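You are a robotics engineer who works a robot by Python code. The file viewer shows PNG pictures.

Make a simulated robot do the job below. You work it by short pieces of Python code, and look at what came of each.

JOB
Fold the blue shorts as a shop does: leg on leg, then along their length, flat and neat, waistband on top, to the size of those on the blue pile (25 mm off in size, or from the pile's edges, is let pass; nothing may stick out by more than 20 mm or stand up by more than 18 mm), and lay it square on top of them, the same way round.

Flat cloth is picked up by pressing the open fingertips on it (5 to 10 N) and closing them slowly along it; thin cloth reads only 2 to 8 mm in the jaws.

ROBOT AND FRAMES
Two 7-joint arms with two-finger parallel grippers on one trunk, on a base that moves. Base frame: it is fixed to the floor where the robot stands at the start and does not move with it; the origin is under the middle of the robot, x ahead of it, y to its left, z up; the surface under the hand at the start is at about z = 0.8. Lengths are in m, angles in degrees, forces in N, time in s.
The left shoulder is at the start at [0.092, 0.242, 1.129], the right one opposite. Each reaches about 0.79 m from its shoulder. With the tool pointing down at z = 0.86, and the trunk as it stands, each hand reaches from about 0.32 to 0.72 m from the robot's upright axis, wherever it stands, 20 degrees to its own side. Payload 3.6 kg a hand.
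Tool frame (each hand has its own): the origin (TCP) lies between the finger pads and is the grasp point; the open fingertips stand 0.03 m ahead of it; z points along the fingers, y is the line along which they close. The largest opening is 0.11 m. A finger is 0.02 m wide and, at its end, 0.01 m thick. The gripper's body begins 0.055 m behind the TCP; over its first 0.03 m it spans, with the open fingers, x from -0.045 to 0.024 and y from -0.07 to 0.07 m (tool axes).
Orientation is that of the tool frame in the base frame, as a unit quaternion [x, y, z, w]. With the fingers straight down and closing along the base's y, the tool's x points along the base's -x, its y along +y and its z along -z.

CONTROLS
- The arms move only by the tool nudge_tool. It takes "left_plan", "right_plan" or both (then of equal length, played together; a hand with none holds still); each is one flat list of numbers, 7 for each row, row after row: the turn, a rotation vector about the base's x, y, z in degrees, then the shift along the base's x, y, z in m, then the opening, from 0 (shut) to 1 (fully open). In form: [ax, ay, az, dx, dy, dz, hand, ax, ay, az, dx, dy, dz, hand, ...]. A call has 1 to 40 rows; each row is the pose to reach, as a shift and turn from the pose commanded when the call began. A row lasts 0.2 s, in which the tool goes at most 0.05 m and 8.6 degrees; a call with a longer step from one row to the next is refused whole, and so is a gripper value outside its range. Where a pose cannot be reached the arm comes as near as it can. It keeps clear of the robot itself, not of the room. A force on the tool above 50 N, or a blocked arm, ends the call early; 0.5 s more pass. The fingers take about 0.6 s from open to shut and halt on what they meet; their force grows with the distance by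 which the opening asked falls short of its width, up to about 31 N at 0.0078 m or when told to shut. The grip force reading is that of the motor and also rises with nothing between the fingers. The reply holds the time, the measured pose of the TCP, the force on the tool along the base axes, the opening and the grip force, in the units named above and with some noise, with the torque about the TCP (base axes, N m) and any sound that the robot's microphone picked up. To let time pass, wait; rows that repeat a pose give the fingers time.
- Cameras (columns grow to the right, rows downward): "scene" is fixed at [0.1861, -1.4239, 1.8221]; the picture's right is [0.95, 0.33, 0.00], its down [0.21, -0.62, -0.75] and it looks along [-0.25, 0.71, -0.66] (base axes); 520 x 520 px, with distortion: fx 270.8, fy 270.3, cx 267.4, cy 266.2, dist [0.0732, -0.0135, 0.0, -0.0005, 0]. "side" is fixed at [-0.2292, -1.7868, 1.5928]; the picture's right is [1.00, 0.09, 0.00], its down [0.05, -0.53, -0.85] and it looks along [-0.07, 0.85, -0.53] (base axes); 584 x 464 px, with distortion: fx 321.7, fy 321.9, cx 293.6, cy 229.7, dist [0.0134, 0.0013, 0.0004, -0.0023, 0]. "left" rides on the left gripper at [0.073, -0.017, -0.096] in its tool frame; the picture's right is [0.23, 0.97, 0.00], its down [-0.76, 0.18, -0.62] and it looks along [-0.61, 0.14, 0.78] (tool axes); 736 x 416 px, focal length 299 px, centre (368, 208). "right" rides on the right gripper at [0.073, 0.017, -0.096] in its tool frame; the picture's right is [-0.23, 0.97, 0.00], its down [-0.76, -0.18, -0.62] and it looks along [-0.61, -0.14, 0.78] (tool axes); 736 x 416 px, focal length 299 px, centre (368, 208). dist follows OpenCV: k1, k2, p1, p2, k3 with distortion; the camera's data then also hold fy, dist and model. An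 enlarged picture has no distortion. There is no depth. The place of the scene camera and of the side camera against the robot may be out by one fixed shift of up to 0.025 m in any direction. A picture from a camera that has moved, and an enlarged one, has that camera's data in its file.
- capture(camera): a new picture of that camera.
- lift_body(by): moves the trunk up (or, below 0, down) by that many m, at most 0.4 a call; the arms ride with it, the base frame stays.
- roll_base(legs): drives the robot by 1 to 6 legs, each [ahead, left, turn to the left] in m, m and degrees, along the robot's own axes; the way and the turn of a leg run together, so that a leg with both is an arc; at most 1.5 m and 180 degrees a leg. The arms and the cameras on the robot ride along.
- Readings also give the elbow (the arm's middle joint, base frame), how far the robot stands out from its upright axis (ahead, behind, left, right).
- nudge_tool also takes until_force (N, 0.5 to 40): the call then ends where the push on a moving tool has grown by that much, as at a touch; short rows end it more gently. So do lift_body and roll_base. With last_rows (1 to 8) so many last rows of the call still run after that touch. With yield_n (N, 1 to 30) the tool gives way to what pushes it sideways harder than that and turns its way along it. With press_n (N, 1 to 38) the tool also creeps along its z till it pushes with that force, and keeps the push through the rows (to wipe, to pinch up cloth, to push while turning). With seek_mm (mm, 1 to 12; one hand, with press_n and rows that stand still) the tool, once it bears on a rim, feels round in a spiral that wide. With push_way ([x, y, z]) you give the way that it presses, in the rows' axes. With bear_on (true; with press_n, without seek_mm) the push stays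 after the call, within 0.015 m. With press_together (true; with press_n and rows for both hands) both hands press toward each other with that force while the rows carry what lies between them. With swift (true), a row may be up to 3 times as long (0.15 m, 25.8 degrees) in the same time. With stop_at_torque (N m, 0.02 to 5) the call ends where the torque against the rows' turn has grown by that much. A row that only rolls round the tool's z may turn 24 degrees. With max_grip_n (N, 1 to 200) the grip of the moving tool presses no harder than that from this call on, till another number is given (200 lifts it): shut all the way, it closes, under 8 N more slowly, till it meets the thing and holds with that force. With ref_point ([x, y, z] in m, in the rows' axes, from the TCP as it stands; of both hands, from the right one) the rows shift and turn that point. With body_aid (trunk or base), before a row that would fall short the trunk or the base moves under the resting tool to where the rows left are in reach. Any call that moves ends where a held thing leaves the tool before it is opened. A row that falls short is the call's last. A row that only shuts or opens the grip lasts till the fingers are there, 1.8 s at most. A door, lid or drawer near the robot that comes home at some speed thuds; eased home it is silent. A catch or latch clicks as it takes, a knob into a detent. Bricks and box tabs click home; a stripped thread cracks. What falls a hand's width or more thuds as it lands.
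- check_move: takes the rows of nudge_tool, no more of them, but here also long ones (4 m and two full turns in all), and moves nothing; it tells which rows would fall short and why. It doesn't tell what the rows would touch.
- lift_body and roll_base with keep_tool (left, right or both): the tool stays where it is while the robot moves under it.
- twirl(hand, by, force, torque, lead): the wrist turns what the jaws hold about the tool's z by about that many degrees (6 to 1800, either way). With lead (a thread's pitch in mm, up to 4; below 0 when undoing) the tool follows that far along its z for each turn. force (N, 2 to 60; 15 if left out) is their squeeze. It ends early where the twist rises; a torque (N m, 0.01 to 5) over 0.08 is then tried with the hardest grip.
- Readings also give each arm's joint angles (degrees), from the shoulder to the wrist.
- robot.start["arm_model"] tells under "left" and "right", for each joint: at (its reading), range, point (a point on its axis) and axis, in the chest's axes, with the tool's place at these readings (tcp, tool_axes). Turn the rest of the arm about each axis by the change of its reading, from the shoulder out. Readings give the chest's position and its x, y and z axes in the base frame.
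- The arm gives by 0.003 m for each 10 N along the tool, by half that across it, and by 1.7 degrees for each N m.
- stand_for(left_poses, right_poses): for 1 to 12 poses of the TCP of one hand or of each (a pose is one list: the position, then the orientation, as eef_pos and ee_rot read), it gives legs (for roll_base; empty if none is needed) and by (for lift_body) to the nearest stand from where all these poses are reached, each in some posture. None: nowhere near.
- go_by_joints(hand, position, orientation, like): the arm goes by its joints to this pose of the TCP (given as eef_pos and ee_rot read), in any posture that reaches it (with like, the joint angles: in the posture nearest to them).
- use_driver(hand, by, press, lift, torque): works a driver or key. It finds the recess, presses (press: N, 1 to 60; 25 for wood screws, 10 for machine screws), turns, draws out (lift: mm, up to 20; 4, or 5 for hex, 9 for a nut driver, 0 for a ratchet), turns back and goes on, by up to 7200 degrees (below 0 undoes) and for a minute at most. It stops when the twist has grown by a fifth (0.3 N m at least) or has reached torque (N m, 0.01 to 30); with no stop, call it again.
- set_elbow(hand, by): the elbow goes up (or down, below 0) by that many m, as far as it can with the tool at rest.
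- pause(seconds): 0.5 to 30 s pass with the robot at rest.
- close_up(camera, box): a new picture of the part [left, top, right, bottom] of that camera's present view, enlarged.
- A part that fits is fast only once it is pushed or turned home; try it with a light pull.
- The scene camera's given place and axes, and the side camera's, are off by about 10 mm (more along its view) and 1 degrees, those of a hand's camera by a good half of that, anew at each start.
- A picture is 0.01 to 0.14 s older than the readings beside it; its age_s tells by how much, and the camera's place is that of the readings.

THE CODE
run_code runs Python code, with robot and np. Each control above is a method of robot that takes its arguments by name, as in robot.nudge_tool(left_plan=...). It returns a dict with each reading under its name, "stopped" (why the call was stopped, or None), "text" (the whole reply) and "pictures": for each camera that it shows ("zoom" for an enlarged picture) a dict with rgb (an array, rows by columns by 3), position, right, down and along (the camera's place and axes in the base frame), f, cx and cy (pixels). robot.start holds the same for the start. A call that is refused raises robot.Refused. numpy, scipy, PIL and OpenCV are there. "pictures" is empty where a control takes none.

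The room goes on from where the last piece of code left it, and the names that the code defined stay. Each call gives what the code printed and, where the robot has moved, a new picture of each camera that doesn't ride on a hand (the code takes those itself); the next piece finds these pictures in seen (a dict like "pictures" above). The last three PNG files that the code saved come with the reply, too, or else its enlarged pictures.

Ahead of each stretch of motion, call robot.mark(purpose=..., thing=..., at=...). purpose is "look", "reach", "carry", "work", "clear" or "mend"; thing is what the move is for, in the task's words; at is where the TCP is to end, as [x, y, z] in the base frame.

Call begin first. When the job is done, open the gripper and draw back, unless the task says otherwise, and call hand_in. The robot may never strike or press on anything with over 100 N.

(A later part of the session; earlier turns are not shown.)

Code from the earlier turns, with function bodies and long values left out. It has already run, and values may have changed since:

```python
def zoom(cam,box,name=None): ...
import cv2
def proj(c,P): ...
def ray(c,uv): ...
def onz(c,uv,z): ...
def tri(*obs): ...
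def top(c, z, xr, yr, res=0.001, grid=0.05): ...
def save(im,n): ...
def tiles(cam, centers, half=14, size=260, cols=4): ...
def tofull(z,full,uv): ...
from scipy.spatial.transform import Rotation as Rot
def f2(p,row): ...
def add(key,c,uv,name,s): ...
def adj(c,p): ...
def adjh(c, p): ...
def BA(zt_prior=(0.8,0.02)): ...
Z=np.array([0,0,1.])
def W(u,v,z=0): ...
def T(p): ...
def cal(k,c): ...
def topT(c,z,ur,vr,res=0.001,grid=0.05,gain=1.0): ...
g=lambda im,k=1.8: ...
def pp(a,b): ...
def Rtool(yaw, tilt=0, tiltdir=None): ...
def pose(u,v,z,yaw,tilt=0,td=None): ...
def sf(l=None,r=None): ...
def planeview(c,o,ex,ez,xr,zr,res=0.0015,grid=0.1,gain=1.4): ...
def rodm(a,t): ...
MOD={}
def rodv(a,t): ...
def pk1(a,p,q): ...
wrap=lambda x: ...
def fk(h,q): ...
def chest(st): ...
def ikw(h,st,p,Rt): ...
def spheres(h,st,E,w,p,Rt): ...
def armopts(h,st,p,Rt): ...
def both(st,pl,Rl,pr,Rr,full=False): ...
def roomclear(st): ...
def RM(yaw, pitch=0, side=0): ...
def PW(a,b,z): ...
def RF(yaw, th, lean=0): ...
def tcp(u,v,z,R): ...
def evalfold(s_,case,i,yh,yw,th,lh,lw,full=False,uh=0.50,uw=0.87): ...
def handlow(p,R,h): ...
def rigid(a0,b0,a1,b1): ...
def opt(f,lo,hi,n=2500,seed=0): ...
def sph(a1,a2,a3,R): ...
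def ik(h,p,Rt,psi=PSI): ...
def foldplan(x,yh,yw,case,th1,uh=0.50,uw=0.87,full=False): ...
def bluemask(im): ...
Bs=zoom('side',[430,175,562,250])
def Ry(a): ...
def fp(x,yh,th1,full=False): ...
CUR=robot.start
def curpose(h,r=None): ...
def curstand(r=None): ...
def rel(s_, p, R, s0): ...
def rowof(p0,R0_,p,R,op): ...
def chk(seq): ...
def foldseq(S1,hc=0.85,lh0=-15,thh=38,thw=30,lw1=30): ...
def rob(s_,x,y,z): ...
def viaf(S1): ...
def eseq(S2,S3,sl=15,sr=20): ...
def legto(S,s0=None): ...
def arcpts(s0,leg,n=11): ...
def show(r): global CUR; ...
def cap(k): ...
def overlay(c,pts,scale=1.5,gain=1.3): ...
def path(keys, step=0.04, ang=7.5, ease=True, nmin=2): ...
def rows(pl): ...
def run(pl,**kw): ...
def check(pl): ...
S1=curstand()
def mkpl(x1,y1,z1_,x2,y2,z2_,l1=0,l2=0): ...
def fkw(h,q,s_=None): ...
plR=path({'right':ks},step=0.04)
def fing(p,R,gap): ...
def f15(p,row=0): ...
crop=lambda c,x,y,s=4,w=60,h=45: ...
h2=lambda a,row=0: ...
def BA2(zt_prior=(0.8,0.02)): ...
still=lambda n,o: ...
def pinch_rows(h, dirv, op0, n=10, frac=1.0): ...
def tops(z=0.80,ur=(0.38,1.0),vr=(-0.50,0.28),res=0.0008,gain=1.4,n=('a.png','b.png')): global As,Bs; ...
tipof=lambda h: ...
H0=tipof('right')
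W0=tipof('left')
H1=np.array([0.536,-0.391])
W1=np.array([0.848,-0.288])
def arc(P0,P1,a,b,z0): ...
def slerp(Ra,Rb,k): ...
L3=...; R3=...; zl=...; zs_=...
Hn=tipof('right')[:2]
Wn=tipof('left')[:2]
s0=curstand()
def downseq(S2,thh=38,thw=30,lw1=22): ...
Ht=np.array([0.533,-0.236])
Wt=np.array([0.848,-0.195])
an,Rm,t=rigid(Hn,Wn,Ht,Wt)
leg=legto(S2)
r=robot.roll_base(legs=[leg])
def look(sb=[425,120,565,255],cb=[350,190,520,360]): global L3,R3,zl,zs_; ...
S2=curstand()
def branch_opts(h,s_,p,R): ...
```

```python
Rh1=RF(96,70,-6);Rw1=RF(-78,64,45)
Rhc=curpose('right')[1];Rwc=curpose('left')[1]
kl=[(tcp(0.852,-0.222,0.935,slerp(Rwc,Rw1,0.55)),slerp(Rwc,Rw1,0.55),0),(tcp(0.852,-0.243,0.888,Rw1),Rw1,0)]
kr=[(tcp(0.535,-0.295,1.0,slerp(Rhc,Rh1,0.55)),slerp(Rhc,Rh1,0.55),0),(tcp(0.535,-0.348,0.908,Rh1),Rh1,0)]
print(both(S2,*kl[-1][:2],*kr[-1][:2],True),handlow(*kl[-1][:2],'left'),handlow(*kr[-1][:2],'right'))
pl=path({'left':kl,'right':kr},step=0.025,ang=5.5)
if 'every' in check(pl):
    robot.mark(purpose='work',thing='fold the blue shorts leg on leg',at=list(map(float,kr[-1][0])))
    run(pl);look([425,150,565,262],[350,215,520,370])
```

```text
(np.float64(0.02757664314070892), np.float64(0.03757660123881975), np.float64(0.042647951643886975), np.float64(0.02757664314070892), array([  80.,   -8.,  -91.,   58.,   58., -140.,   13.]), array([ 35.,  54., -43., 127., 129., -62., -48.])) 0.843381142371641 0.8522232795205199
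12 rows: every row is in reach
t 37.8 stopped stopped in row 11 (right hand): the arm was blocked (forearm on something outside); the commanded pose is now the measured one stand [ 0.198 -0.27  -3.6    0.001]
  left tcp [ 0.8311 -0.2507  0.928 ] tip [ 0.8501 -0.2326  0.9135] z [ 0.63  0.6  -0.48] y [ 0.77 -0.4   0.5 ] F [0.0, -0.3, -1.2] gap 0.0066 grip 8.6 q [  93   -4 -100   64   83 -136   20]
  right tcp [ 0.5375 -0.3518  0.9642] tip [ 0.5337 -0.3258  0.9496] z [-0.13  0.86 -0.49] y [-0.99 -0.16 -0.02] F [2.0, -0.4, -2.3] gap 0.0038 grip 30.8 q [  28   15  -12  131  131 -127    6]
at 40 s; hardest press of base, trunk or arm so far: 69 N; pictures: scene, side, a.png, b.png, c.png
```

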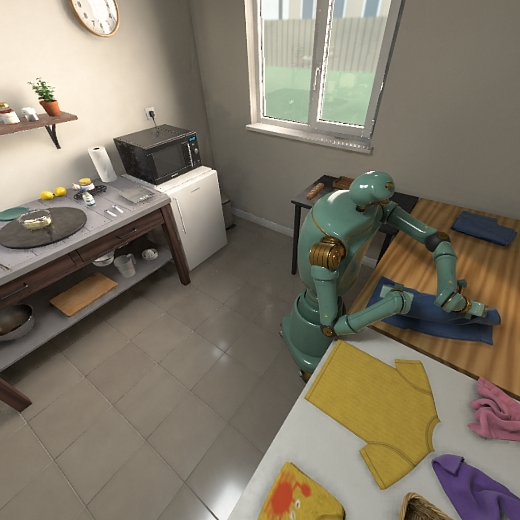

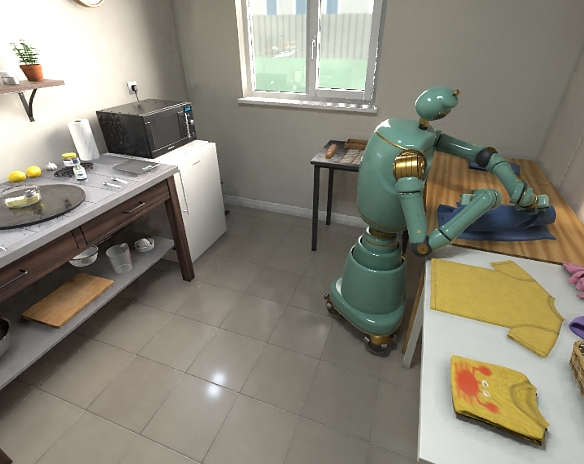

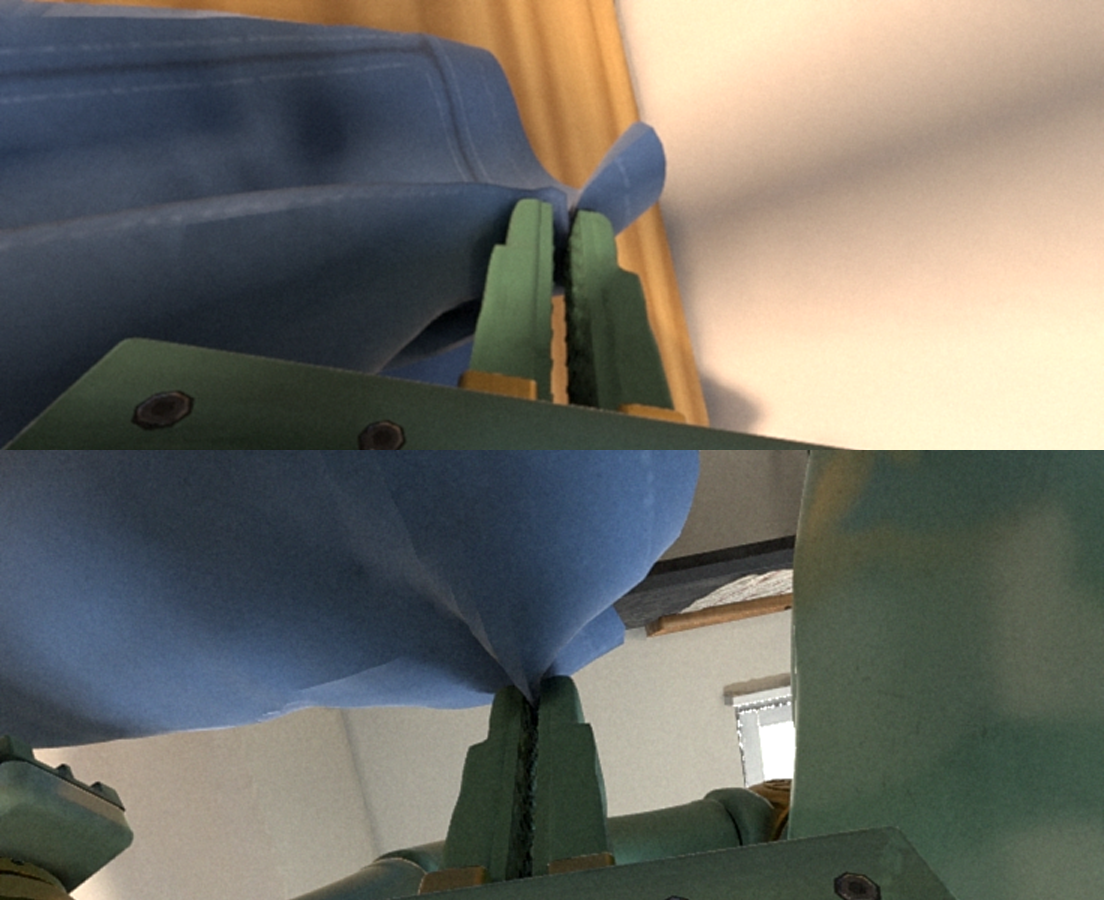

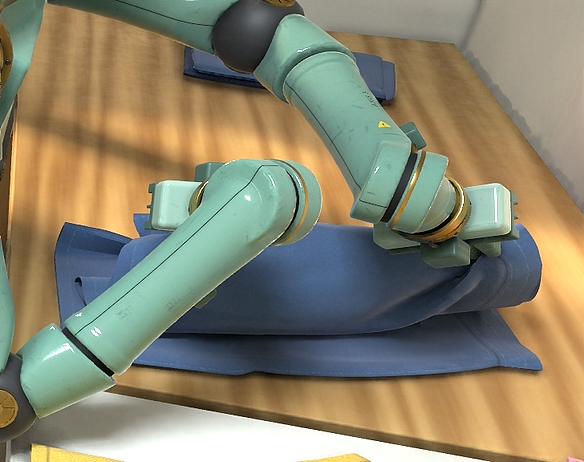

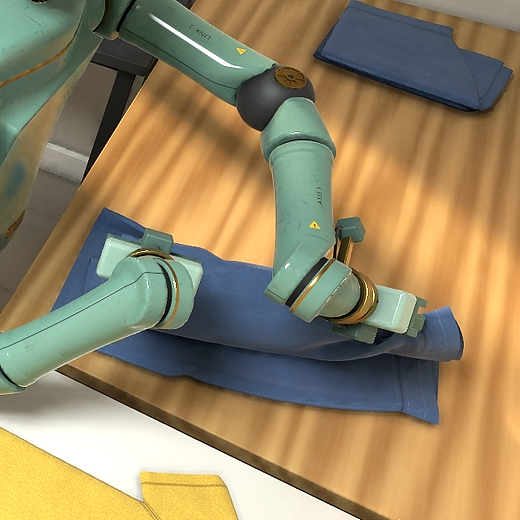

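```python
print(CUR['right_elbow'],T(CUR['right_elbow']),T(CUR['left_elbow']))
p,R=curpose('right');Q,E,w,mg,sl=ikw('right',curstand(),p,R)
for q,e,m_ in sorted(zip(Q.tolist(),E.tolist(),mg),key=lambda x:x[1][2]):
    if m_>0 and q[5]<0: print(np.degrees(q).round(),T(np.array(e)).round(3),round(m_))
def jac(h,q):
    m=MOD[h];R=np.eye(3);t=np.zeros(3);A=[];P=[]
    for i in range(7):
        P.append(R@m['pt'][i]+t);A.append(R@m['ax'][i]);Ri=rodm(m['ax'][i],q[i]-m['at'][i]); t=t+R@(m['pt'][i]-Ri@m['pt'][i]);R=R@Ri
    p=R@m['tcp']+t;A=np.array(A);P=np.array(P)
    return p,R@m['R'].T,np.vstack([np.cross(A,p-P).T,A.T]),P
def predict(h,q0,lst,s_=None,kn=0.0,qref=None,wj=None):
    cp,cR=chest(curstand() if s_ is None else s_);q=np.radians(q0).astype(float);out=[];m=MOD[h]
    for pt,Rt,*_ in lst:
        pc=cR.T@(pt-cp);Rc=cR.T@Rt
        for it in range(8):
            p,R,J,P=jac(h,q);e=np.r_[pc-p,Rot.from_matrix(Rc@R.T).as_rotvec()]
            Ji=J.T@np.linalg.inv(J@J.T+1e-5*np.eye(6));dq=Ji@e*(0.5 if it<5 else 1)
            if kn and it<5: dq+=(np.eye(7)-Ji@J)@((m['rng'].mean(1) if qref is None else np.radians(qref))-q)*kn
            q=np.clip(q+dq,m['rng'][:,0],m['rng'][:,1])
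        out.append((np.degrees(q),T(cp+cR@jac(h,q)[3][3]),np.linalg.norm(e[:3])))
    return out
for kn in(0,0.005,0.02):
    o=predict('right',[95,4,-59,106,151,-132,51],pl['right'][:10],kn=kn);print(kn,o[-1][0].round(),o[-1][1].round(3))
    o=predict('left',[98,14,-77,69,106,-127,13],pl['left'][:10],kn=kn);print(kn,o[-1][0].round(),o[-1][1].round(3))
    o=predict('right',[37,131,-18,140,149,-84,52],plR['right'],s_=S1,kn=kn);print('   earlier (67 -20 -78 99 105 -131 50):',o[-1][0].round())
```

```text
[0.1991, -0.679, 0.8471] [ 0.3785 -0.5978  0.8471] [ 0.6026 -0.1061  1.081 ]
[  26.    4.   -6.  132.  142. -148.   21.] [ 0.377 -0.544  0.835] 12
[  27.   10.   -9.  132.  135. -136.   13.] [ 0.378 -0.571  0.839] 12
[  28.   15.  -12.  132.  131. -127.    7.] [ 0.38  -0.597  0.846] 12
[  29.   20.  -16.  132.  128. -118.    2.] [ 0.382 -0.623  0.856] 12
[  31.   25.  -19.  132.  125. -110.   -2.] [ 0.386 -0.647  0.868] 12
[  33.   30.  -23.  132.  124. -102.   -6.] [ 0.389 -0.67   0.882] 12
[ 35.  35. -27. 132. 122. -94. -10.] [ 0.394 -0.691  0.899] 12
[ 39.  39. -32. 132. 122. -87. -13.] [ 0.398 -0.711  0.918] 12
[ 43.  44. -37. 132. 121. -80. -17.] [ 0.404 -0.728  0.938] 12
[ 48.  48. -44. 132. 121. -73. -20.] [ 0.409 -0.743  0.961] 12
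[ 54.  51. -51. 132. 122. -66. -24.] [ 0.415 -0.755  0.984] 12
[ 61.  54. -60. 132. 123. -60. -28.] [ 0.422 -0.765  1.009] 12
[ 69.  57. -70. 132. 124. -53. -32.] [ 0.428 -0.772  1.035] 12
[ 79.  58. -80. 132. 127. -47. -37.] [ 0.435 -0.776  1.061] 12
[ 89.  58. -92. 132. 131. -41. -43.] [ 0.442 -0.778  1.087] 12
[  99.   58. -103.  132.  136.  -36.  -50.] [ 0.449 -0.776  1.114] 12
[ 108.   56. -113.  132.  143.  -31.  -59.] [ 0.455 -0.772  1.14 ] 12
[ 116.   53. -123.  132.  154.  -27.  -71.] [ 0.462 -0.765  1.166] 10
[-64. 127.  57. 132. 154. -27. -71.] [ 0.462 -0.765  1.166] 2
[ -47.  138.   36.  132. -157.  -24. -118.] [ 0.48  -0.728  1.236] 7
[ 133.   42. -144.  132. -157.  -24. -118.] [ 0.48  -0.728  1.236] 3
[ -43.  142.   30.  132. -141.  -26. -131.] [ 0.485 -0.711  1.257] 5
[ -40.  147.   26.  132. -128.  -30. -141.] [ 0.49  -0.691  1.276] 0
0 [  24.   13.   -9.  131.  132. -128.    2.] [ 0.361 -0.591  0.838]
0 [  92.   -6. -103.   63.   80. -136.   20.] [ 0.601 -0.115  1.072]
   earlier (67 -20 -78 99 105 -131 50): [  64.  -20.  -76.   99.  105. -135.   51.]
0.005 [ 29.  31. -21. 131. 124. -99. -13.] [ 0.371 -0.676  0.878]
0.005 [  89.   -6.  -98.   63.   76. -139.   19.] [ 0.599 -0.112  1.058]
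   earlier (67 -20 -78 99 105 -131 50): [  74.  -18.  -82.   99.  105. -120.   46.]
0.02 [ 44.  50. -43. 131. 123. -70. -27.] [ 0.393 -0.75   0.958]
0.02 [  79.   -6.  -83.   63.   60. -143.   12.] [ 0.586 -0.111  1.018]
   earlier (67 -20 -78 99 105 -131 50): [-66. 147.  79. 126. 101. -76.  57.]
at 40 s; hardest press of base, trunk or arm so far: 69 N; pictures: none, as the robot has not moved
```

```python
robot.mark(purpose='mend',thing='raise the right elbow clear of the table',at=list(map(float,curpose('right')[0])))
r=robot.set_elbow(hand='right',by=0.22);show(r);print(T(r['right_elbow']))
tops(z=0.80,n=('a.png',None))
zl=zoom('side',[425,160,565,255]);save(g(zl['rgb'],1.4),'b.png')
L3=cap('left');R3=cap('right')
save(np.vstack([overlay(L3,{})[:450],overlay(R3,{})[:450]]),'c.png')
```

```text
t 40.4 stopped stopped (right hand): the arm was blocked (forearm on something outside); the commanded pose is now the measured one stand [ 0.198 -0.27  -3.5    0.001]
  left tcp [ 0.8304 -0.2509  0.9301] tip [ 0.8494 -0.2328  0.9156] z [ 0.63  0.6  -0.48] y [ 0.77 -0.4   0.5 ] F [-0.1, -0.4, -0.6] gap 0.0066 grip 9.0 q [  93   -4 -100   65   83 -136   20]
  right tcp [ 0.5361 -0.35    0.963 ] tip [ 0.5323 -0.324   0.9484] z [-0.13  0.86 -0.49] y [-0.99 -0.16 -0.02] F [1.6, -0.3, -2.4] gap 0.0038 grip 31.5 q [  28   15  -13  132  130 -126    6]
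[ 0.3787 -0.5987  0.8459]
at 41 s; hardest press of base, trunk or arm so far: 69 N; pictures: scene, side, a.png, b.png, c.png
```

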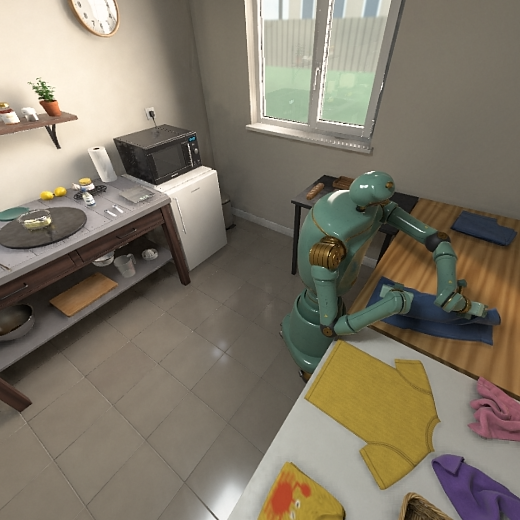

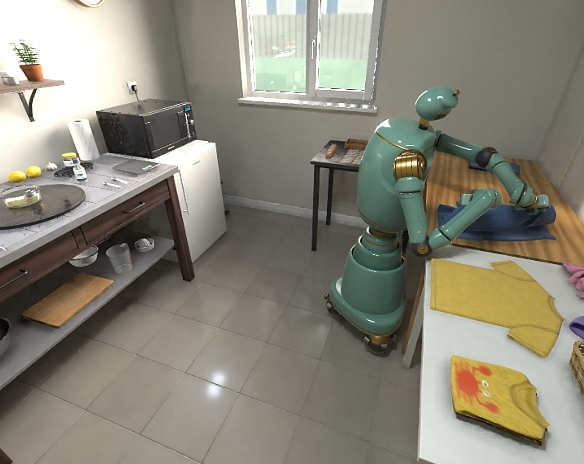

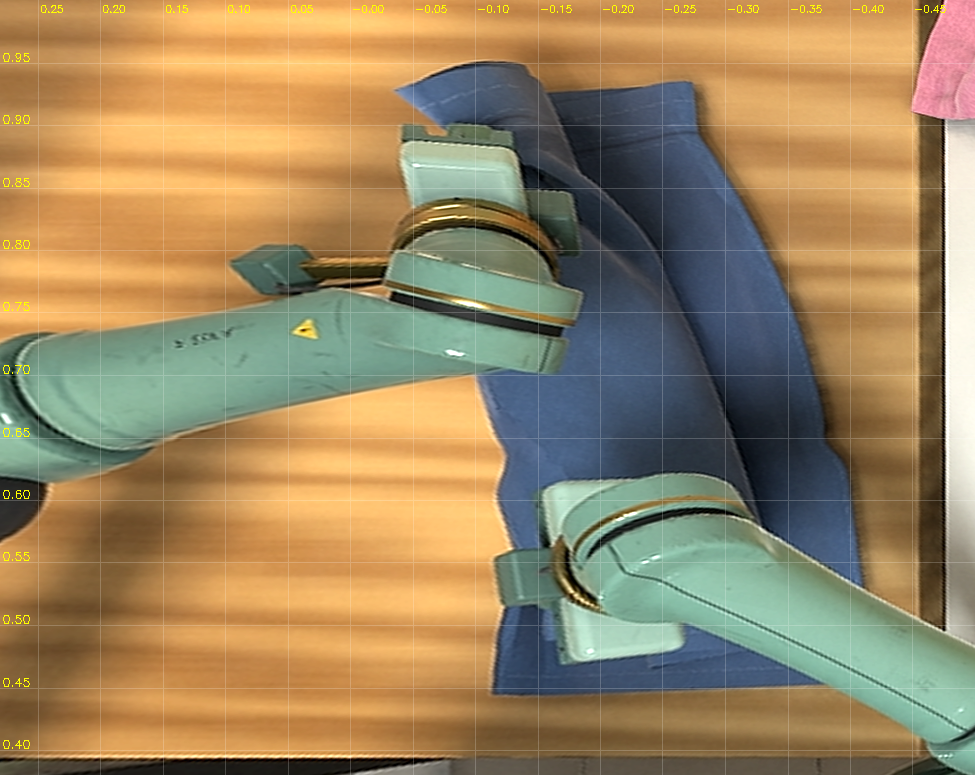

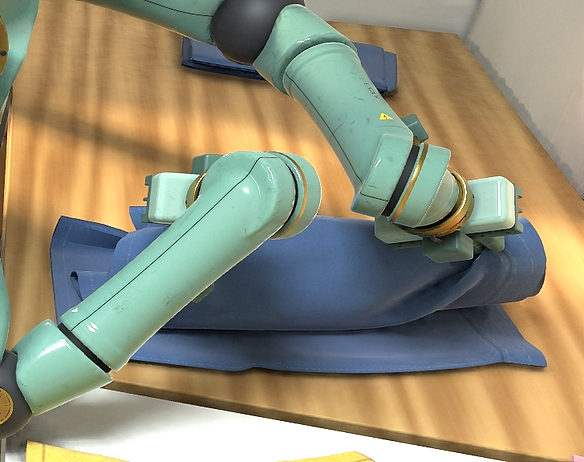

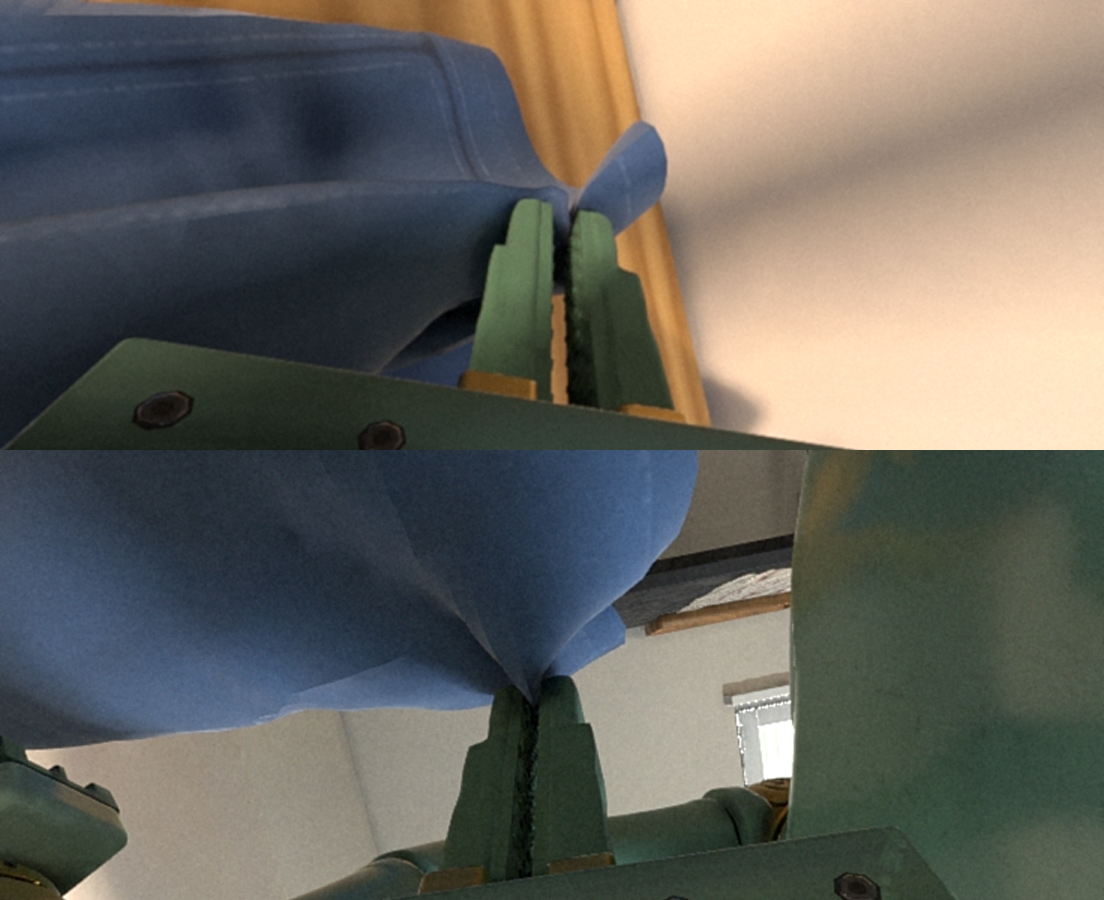

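```python
s0=curstand()
for h in('right','left'):
    p,R=curpose(h)
    for dz in(0.01,0.03,0.06,0.10):
        o=predict(h,CUR[h+'_joint angles'],[(p-Z*dz*k,R) for k in(0.25,0.5,0.75,1)]);print(h,dz,o[-1][0].round(),(o[-1][1]+[0,0,dz]).round(3))
print(predict('right',CUR['right_joint angles'],[curpose('right')])[0][1])
```

```text
right 0.01 [  25.   15.  -12.  132.  129. -126.    5.] [ 0.371 -0.595  0.852]
right 0.03 [  22.   13.  -12.  131.  128. -128.    1.] [ 0.355 -0.587  0.865]
right 0.06 [  18.   11.  -11.  128.  125. -130.   -5.] [ 0.332 -0.573  0.887]
right 0.1 [  13.    7.   -9.  124.  122. -132.  -13.] [ 0.307 -0.554  0.92 ]
left 0.01 [  93.   -4. -100.   65.   83. -136.   22.] [ 0.605 -0.104  1.086]
left 0.03 [  91.   -5. -102.   63.   80. -133.   21.] [ 0.602 -0.107  1.096]
left 0.06 [  88.   -6. -104.   59.   76. -128.   19.] [ 0.597 -0.115  1.111]
left 0.1 [  84.   -9. -107.   53.   71. -121.   16.] [ 0.586 -0.127  1.13 ]
[ 0.3793 -0.5983  0.8456]
at 41 s; hardest press of base, trunk or arm so far: 69 N; pictures: none, as the robot has not moved
```

```python
robot.mark(purpose='mend',thing='free the right forearm from the table edge',at=list(map(float,curpose('right')[0])))
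r=robot.lift_body(by=0.02,keep_tool='both');show(r);print(T(r['right_elbow']))
if r['stopped'] is None:
    r=robot.set_elbow(hand='right',by=0.2);show(r);print(T(r['right_elbow']))
zl=zoom('side',[425,160,565,255]);save(g(zl['rgb'],1.4),'b.png');zs_=zoom('scene',[350,215,520,370]);save(g(zs_['rgb'],1.5),'c.png')
```

```text
t 41.8 stopped None stand [ 0.198 -0.27  -3.5    0.02 ]
  left tcp [ 0.8324 -0.2522  0.9278] tip [ 0.8514 -0.2341  0.9133] z [ 0.63  0.6  -0.48] y [ 0.77 -0.4   0.5 ] F [0.1, -0.5, -0.8] gap 0.0066 grip 9.2 q [  91   -6 -102   60   79 -130   17]
  right tcp [ 0.539  -0.3516  0.9617] tip [ 0.5351 -0.3256  0.9471] z [-0.13  0.86 -0.49] y [-0.99 -0.16 -0.02] F [1.6, -0.4, -2.1] gap 0.0038 grip 31.2 q [  24   14  -12  129  129 -127    2]
[ 0.3618 -0.5901  0.8601]
t 43.9 stopped None stand [ 0.198 -0.27  -3.5    0.02 ]
  left tcp [ 0.8324 -0.2526  0.9275] tip [ 0.8513 -0.2344  0.913 ] z [ 0.63  0.6  -0.48] y [ 0.77 -0.4   0.5 ] F [0.0, -0.4, -0.7] gap 0.0066 grip 9.0 q [  91   -6 -102   60   79 -130   17]
  right tcp [ 0.5393 -0.3518  0.9615] tip [ 0.5353 -0.3258  0.947 ] z [-0.13  0.87 -0.48] y [-0.99 -0.16 -0.02] F [1.7, 0.0, -2.2] gap 0.0038 grip 31.1 q [ 72  56 -78 128 127 -49 -40]
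[ 0.4259 -0.7707  1.062 ]
at 44 s; hardest press of base, trunk or arm so far: 69 N; pictures: scene, side, b.png, c.png
```

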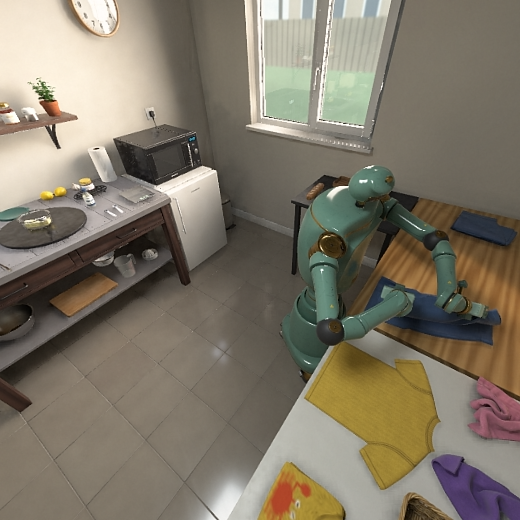

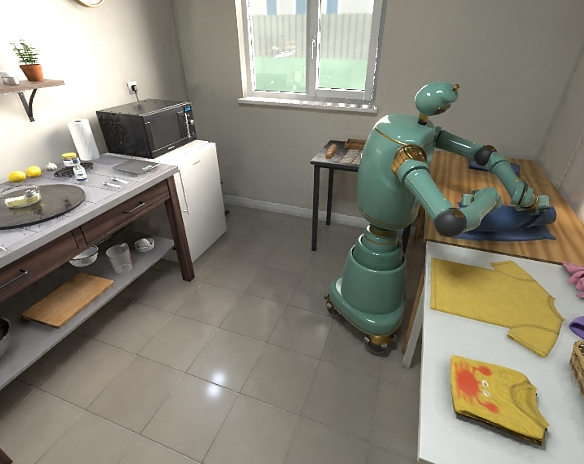

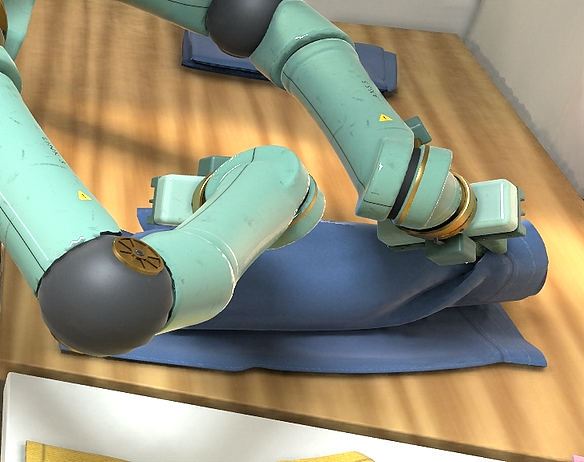

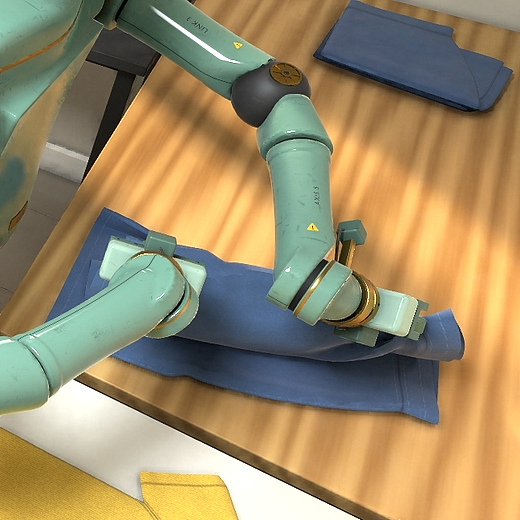

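```python
print(Bs['rgb'].shape)
save(cv2.resize(g(Bs['rgb'][120:400,0:260],1.6),None,fx=3,fy=3,interpolation=cv2.INTER_CUBIC),'a.png')
z_=zoom('scene',[358,268,410,325]);save(g(z_['rgb'],1.8),'b.png')
L3=cap('left');R3=cap('right')
save(np.vstack([overlay(L3,{},gain=1.7)[:450],overlay(R3,{})[:450]]),'c.png')
for z in(0.81,0.83,0.85,0.87): print(z,'seam junction',T(onz(cal('left',L3),f15((432,40)),z)),'seam on',T(onz(cal('left',L3),f15((10,72)),z)),'fold limb',T(onz(cal('left',L3),f15((300,22)),z)))
```

```text
(462, 584, 3)
0.81 seam junction [ 0.9017 -0.0924  0.81  ] seam on [ 0.7384 -0.1422  0.81  ] fold limb [ 0.8319 -0.1007  0.81  ]
0.83 seam junction [ 0.8872 -0.1084  0.83  ] seam on [ 0.7398 -0.1534  0.83  ] fold limb [ 0.8242 -0.1159  0.83  ]
0.85 seam junction [ 0.8728 -0.1244  0.85  ] seam on [ 0.7412 -0.1646  0.85  ] fold limb [ 0.8165 -0.1311  0.85  ]
0.87 seam junction [ 0.8584 -0.1404  0.87  ] seam on [ 0.7425 -0.1757  0.87  ] fold limb [ 0.8089 -0.1463  0.87  ]
at 44 s; hardest press of base, trunk or arm so far: 69 N; pictures: a.png, b.png, c.png
```

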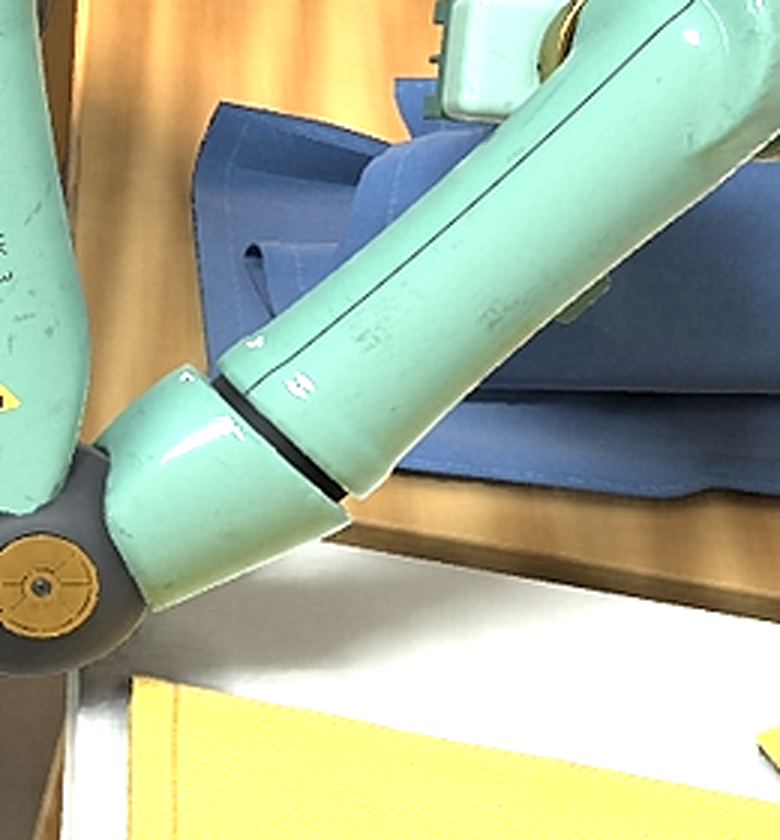

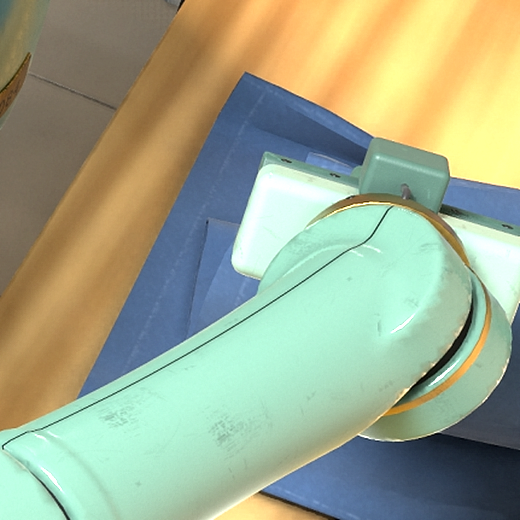

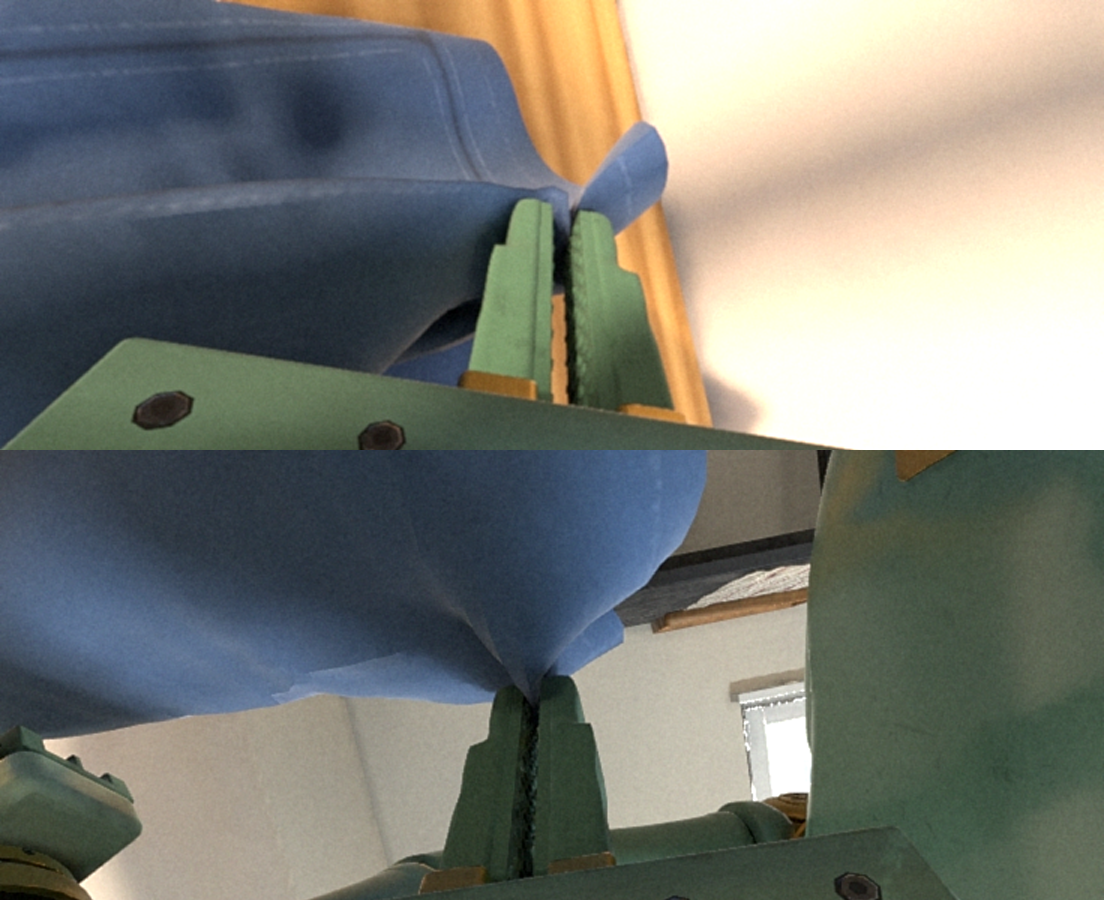

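```python
cb=cal('side',Bs);cz=cal('scene',z_)
for n,b_,s_ in(('top leg inner corner',(247/3,120+250/3),(207,220)),('low leg inner corner',(220/3,120+102/3),(246,71))):
    p,e=tri((cb,b_),(cz,s_));print(n,T(p),e,[T(onz(cz,s_,z)).round(3) for z in(0.805,0.82,0.84)])
def guard(pl,minz=0.90):
    for h,lst in pl.items():
        o=predict(h,CUR[h+'_joint angles'],lst);E=np.array([x[1] for x in o]);Q=np.array([x[0] for x in o])
        mg=np.minimum(Q-np.degrees(MOD[h]['rng'][:,0]),np.degrees(MOD[h]['rng'][:,1])-Q).min(0)
        print('  ',h,'elbow lowest',E[E[:,2].argmin()].round(3),'end',E[-1].round(3),'q',Q[-1].round(),'margin',mg.min().round(),'j',mg.argmin()+1,'hand low',round(min(handlow(x[0],x[1],h) for x in lst),3),'err',round(max(x[2] for x in o),4))
Rh1=RF(96,66,-6);Rw1=RF(-78,60,45)
kl=[(tcp(0.852,-0.21,0.918,Rw1),Rw1,0),(tcp(0.852,-0.192,0.905,Rw1),Rw1,0)]
kr=[(tcp(0.533,-0.282,0.962,Rh1),Rh1,0),(tcp(0.531,-0.243,0.945,Rh1),Rh1,0)]
pl=path({'left':kl,'right':kr},step=0.014);guard(pl);check(pl)
```

```text
top leg inner corner [ 0.4677 -0.2512  0.8078] [0.00030362428586768565, 0.00030362428586741964] [array([ 0.468, -0.248,  0.805]), array([ 0.469, -0.264,  0.82 ]), array([ 0.471, -0.285,  0.84 ])]
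low leg inner corner [ 0.4505 -0.1552  0.8353] [0.00036242742804258767, 0.00036242742804261873] [array([ 0.446, -0.119,  0.805]), array([ 0.448, -0.137,  0.82 ]), array([ 0.451, -0.16 ,  0.84 ])]
   left elbow lowest [ 0.608 -0.07   1.083] end [ 0.608 -0.07   1.083] q [  91.    2. -107.   73.   76. -137.   25.] margin 19.0 j 2 hand low 0.863 err 0.0
   right elbow lowest [ 0.48  -0.723  1.032] end [ 0.48  -0.723  1.032] q [ 72.  43. -83. 129. 104. -36. -27.] margin 12.0 j 4 hand low 0.899 err 0.0
8 rows: every row is in reach
at 44 s; hardest press of base, trunk or arm so far: 69 N; pictures: scene, side
```

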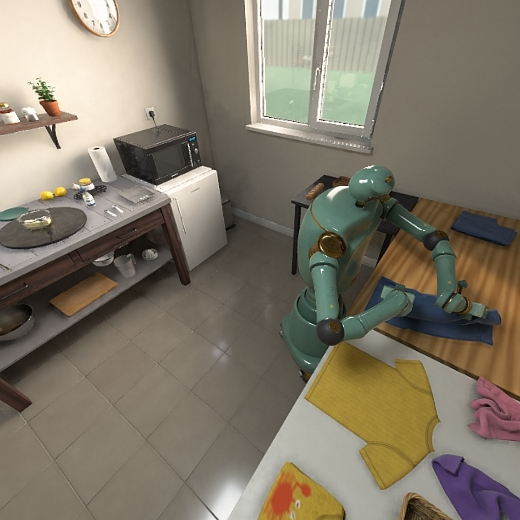

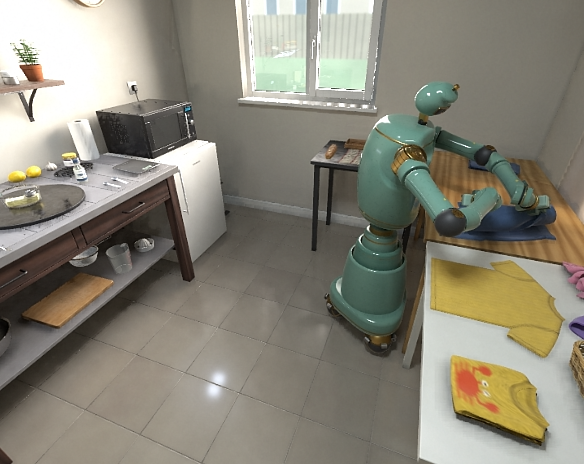

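```python
Rh1=RF(96,62,-6)
kl=[(tcp(0.852,-0.21,0.92,Rw1),Rw1,0),(tcp(0.852,-0.19,0.912,Rw1),Rw1,0)]
kr=[(tcp(0.530,-0.27,0.975,Rh1),Rh1,0),(tcp(0.526,-0.212,0.965,Rh1),Rh1,0)]
pl=path({'left':kl,'right':kr},step=0.016);guard(pl)
if 'every' in check(pl):
    robot.mark(purpose='work',thing='fold the blue shorts leg on leg',at=list(map(float,kr[-1][0])))
    run(pl);look([425,160,565,255],[350,215,520,370])
```

```text
left elbow lowest [ 0.61  -0.066  1.086] end [ 0.61  -0.066  1.086] q [  92.    3. -107.   74.   77. -138.   26.] margin 19.0 j 2 hand low 0.87 err 0.0
   right elbow lowest [ 0.515 -0.692  1.05 ] end [ 0.515 -0.692  1.05 ] q [ 79.  36. -85. 130.  94. -40.  -7.] margin 11.0 j 4 hand low 0.921 err 0.0
9 rows: every row is in reach
t 47.0 stopped None stand [ 0.198 -0.27  -3.5    0.02 ]
  left tcp [ 0.8306 -0.2077  0.9229] tip [ 0.8519 -0.1893  0.9124] z [ 0.71  0.61 -0.35] y [ 0.69 -0.5   0.53] F [-0.5, -0.4, -0.7] gap 0.0066 grip 9.9 q [  90    2 -107   72   75 -135   23]
  right tcp [ 0.5285 -0.2384  0.9788] tip [ 0.5253 -0.212   0.9648] z [-0.11  0.88 -0.47] y [-0.99 -0.14 -0.05] F [1.6, -0.4, -2.4] gap 0.0038 grip 30.8 q [ 79  36 -85 128  97 -39 -10]
at 47 s; hardest press of base, trunk or arm so far: 69 N; pictures: scene, side, a.png, b.png, c.png
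```

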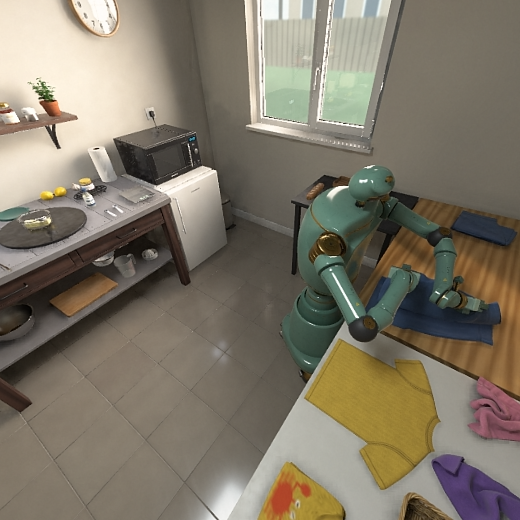

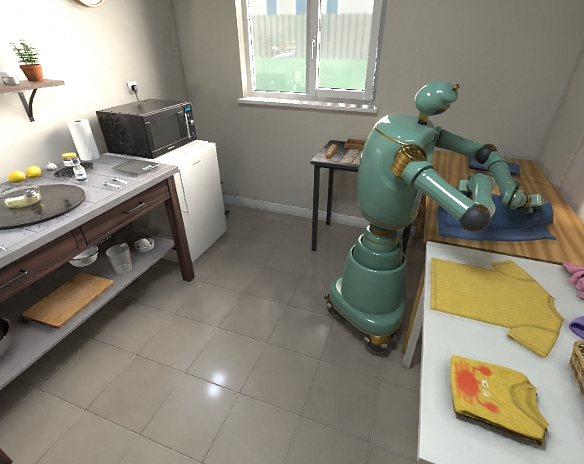

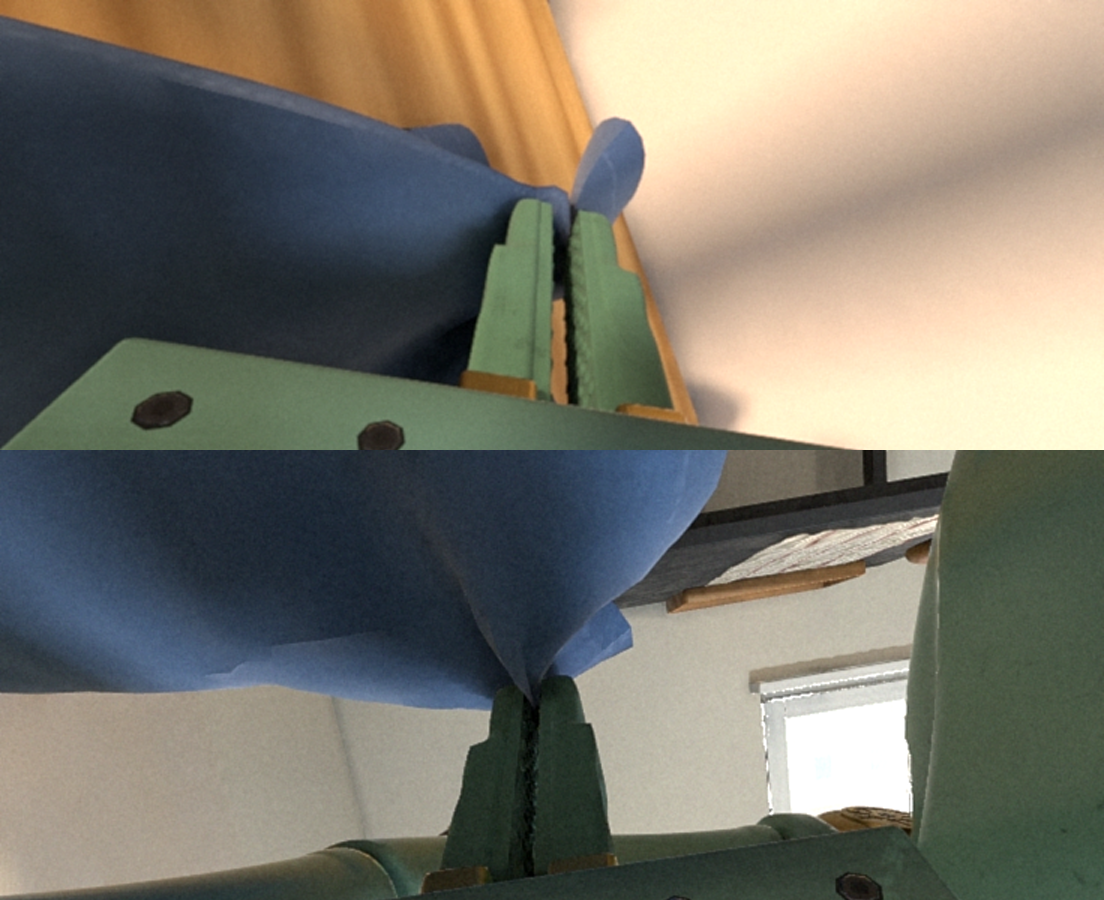

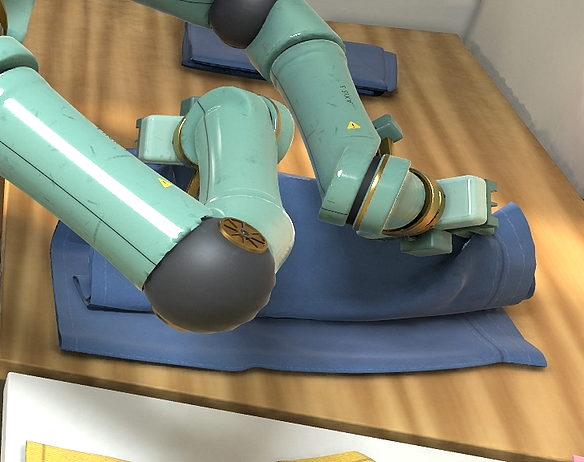

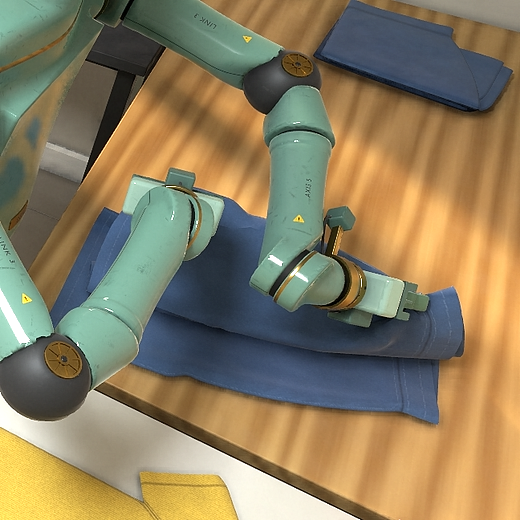

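```python
for thh,lh,thw,lw in[(55,-10,50,45),(45,-10,40,40)]:
    Rh2=RF(94,thh,lh);Rw2=RF(-82,thw,lw)
    kl=[(tcp(0.852,-0.14,0.965,Rw2),Rw2,0),(tcp(0.852,-0.075,0.99,Rw2),Rw2,0)]
    kr=[(tcp(0.526,-0.175,1.055,Rh2),Rh2,0),(tcp(0.526,-0.095,1.095,Rh2),Rh2,0)]
    pl=path({'left':kl,'right':kr},step=0.025);guard(pl);check(pl);print(both(curstand(),*kl[-1][:2],*kr[-1][:2],True))
```

```text
left elbow lowest [ 0.611 -0.055  1.091] end [0.598 0.074 1.14 ] q [ 101.   29.  -99.  101.   79. -134.   18.] margin 25.0 j 6 hand low 0.881 err 0.0
   right elbow lowest [ 0.523 -0.688  1.066] end [ 0.584 -0.558  1.176] q [106.   9. -81. 112. 113. -49.  12.] margin 14.0 j 4 hand low 0.948 err 0.0
9 rows: every row is in reach
(np.float64(0.039655485638007866), np.float64(0.06587164794139275), np.float64(0.08039930060516792), np.float64(0.039655485638007866), array([  57.,   13.,  -41.,  101.,   28., -138.,  -29.]), array([118.,  10., -92., 112., 122., -35.,   2.]))
   left elbow lowest [ 0.612 -0.053  1.092] end [0.595 0.081 1.139] q [ 100.   30.  -93.   99.   83. -130.   18.] margin 26.0 j 6 hand low 0.883 err 0.0
   right elbow lowest [ 0.526 -0.686  1.071] end [ 0.581 -0.535  1.212] q [112.   5. -82. 106. 123. -59.  15.] margin 14.0 j 4 hand low 0.951 err 0.0
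9 rows: every row is in reach
(np.float64(0.037560282920449335), np.float64(0.06269230607968815), np.float64(0.07214681708552768), np.float64(0.037560282920449335), array([  54.,    2.,  -25.,   99.,   21., -136.,  -37.]), array([120.,   6., -88., 106., 129., -50.,   9.]))
at 47 s; hardest press of base, trunk or arm so far: 69 N; pictures: scene, side
```

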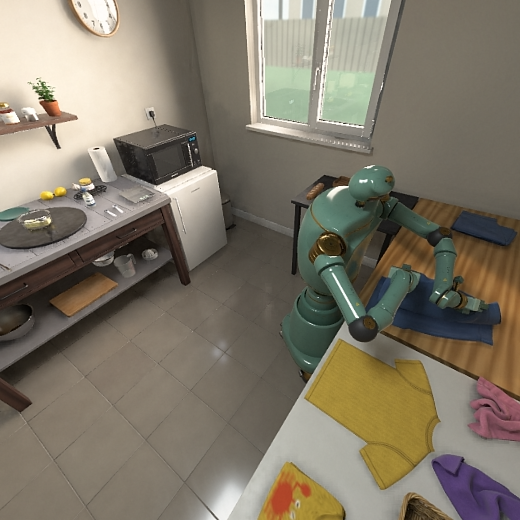

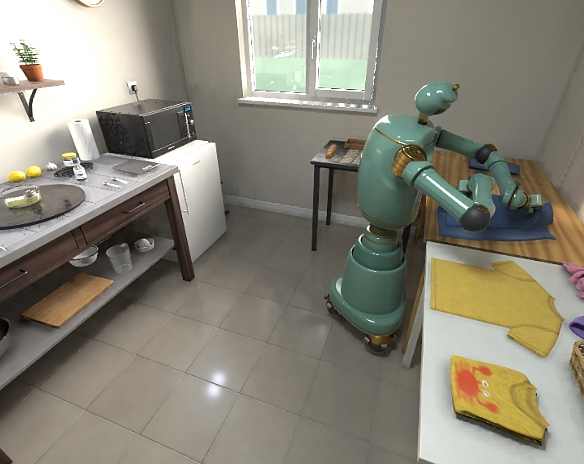

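```python
Rh2=RF(94,58,-10);Rw2=RF(-82,55,42)
kl=[(tcp(0.852,-0.14,0.965,Rw2),Rw2,0),(tcp(0.852,-0.075,0.99,Rw2),Rw2,0)]
kr=[(tcp(0.526,-0.175,1.055,Rh2),Rh2,0),(tcp(0.526,-0.095,1.095,Rh2),Rh2,0)]
pl=path({'left':kl,'right':kr},step=0.022);guard(pl)
if 'every' in check(pl):
    robot.mark(purpose='mend',thing='lift the top leg of the blue shorts to lay it again',at=list(map(float,kr[-1][0])))
    run(pl);look([425,130,565,255],[350,200,520,370])
```

```text
left elbow lowest [ 0.611 -0.058  1.09 ] end [0.604 0.057 1.137] q [ 100.   26. -100.   97.   84. -141.   20.] margin 21.0 j 6 hand low 0.88 err 0.0
   right elbow lowest [ 0.522 -0.69   1.063] end [ 0.584 -0.564  1.165] q [103.  10. -80. 113. 110. -46.  11.] margin 14.0 j 4 hand low 0.945 err 0.0
10 rows: every row is in reach
t 49.9 stopped None stand [ 0.198 -0.27  -3.5    0.021]
  left tcp [ 0.832  -0.093   1.0036] tip [ 0.852  -0.0748  0.9906] z [ 0.67  0.61 -0.43] y [ 0.74 -0.46  0.49] F [-1.8, -0.2, -0.5] gap 0.0066 grip 8.5 q [ 100   25 -101   95   82 -137   17]
  right tcp [ 0.5318 -0.1192  1.111 ] tip [ 0.5266 -0.0942  1.0953] z [-0.17  0.83 -0.52] y [-0.98 -0.18  0.03] F [3.1, -0.4, -3.5] gap 0.0038 grip 31.4 q [102  10 -80 111 113 -47   8]
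at 52 s; hardest press of base, trunk or arm so far: 69 N; pictures: scene, side, a.png, b.png, c.png
```

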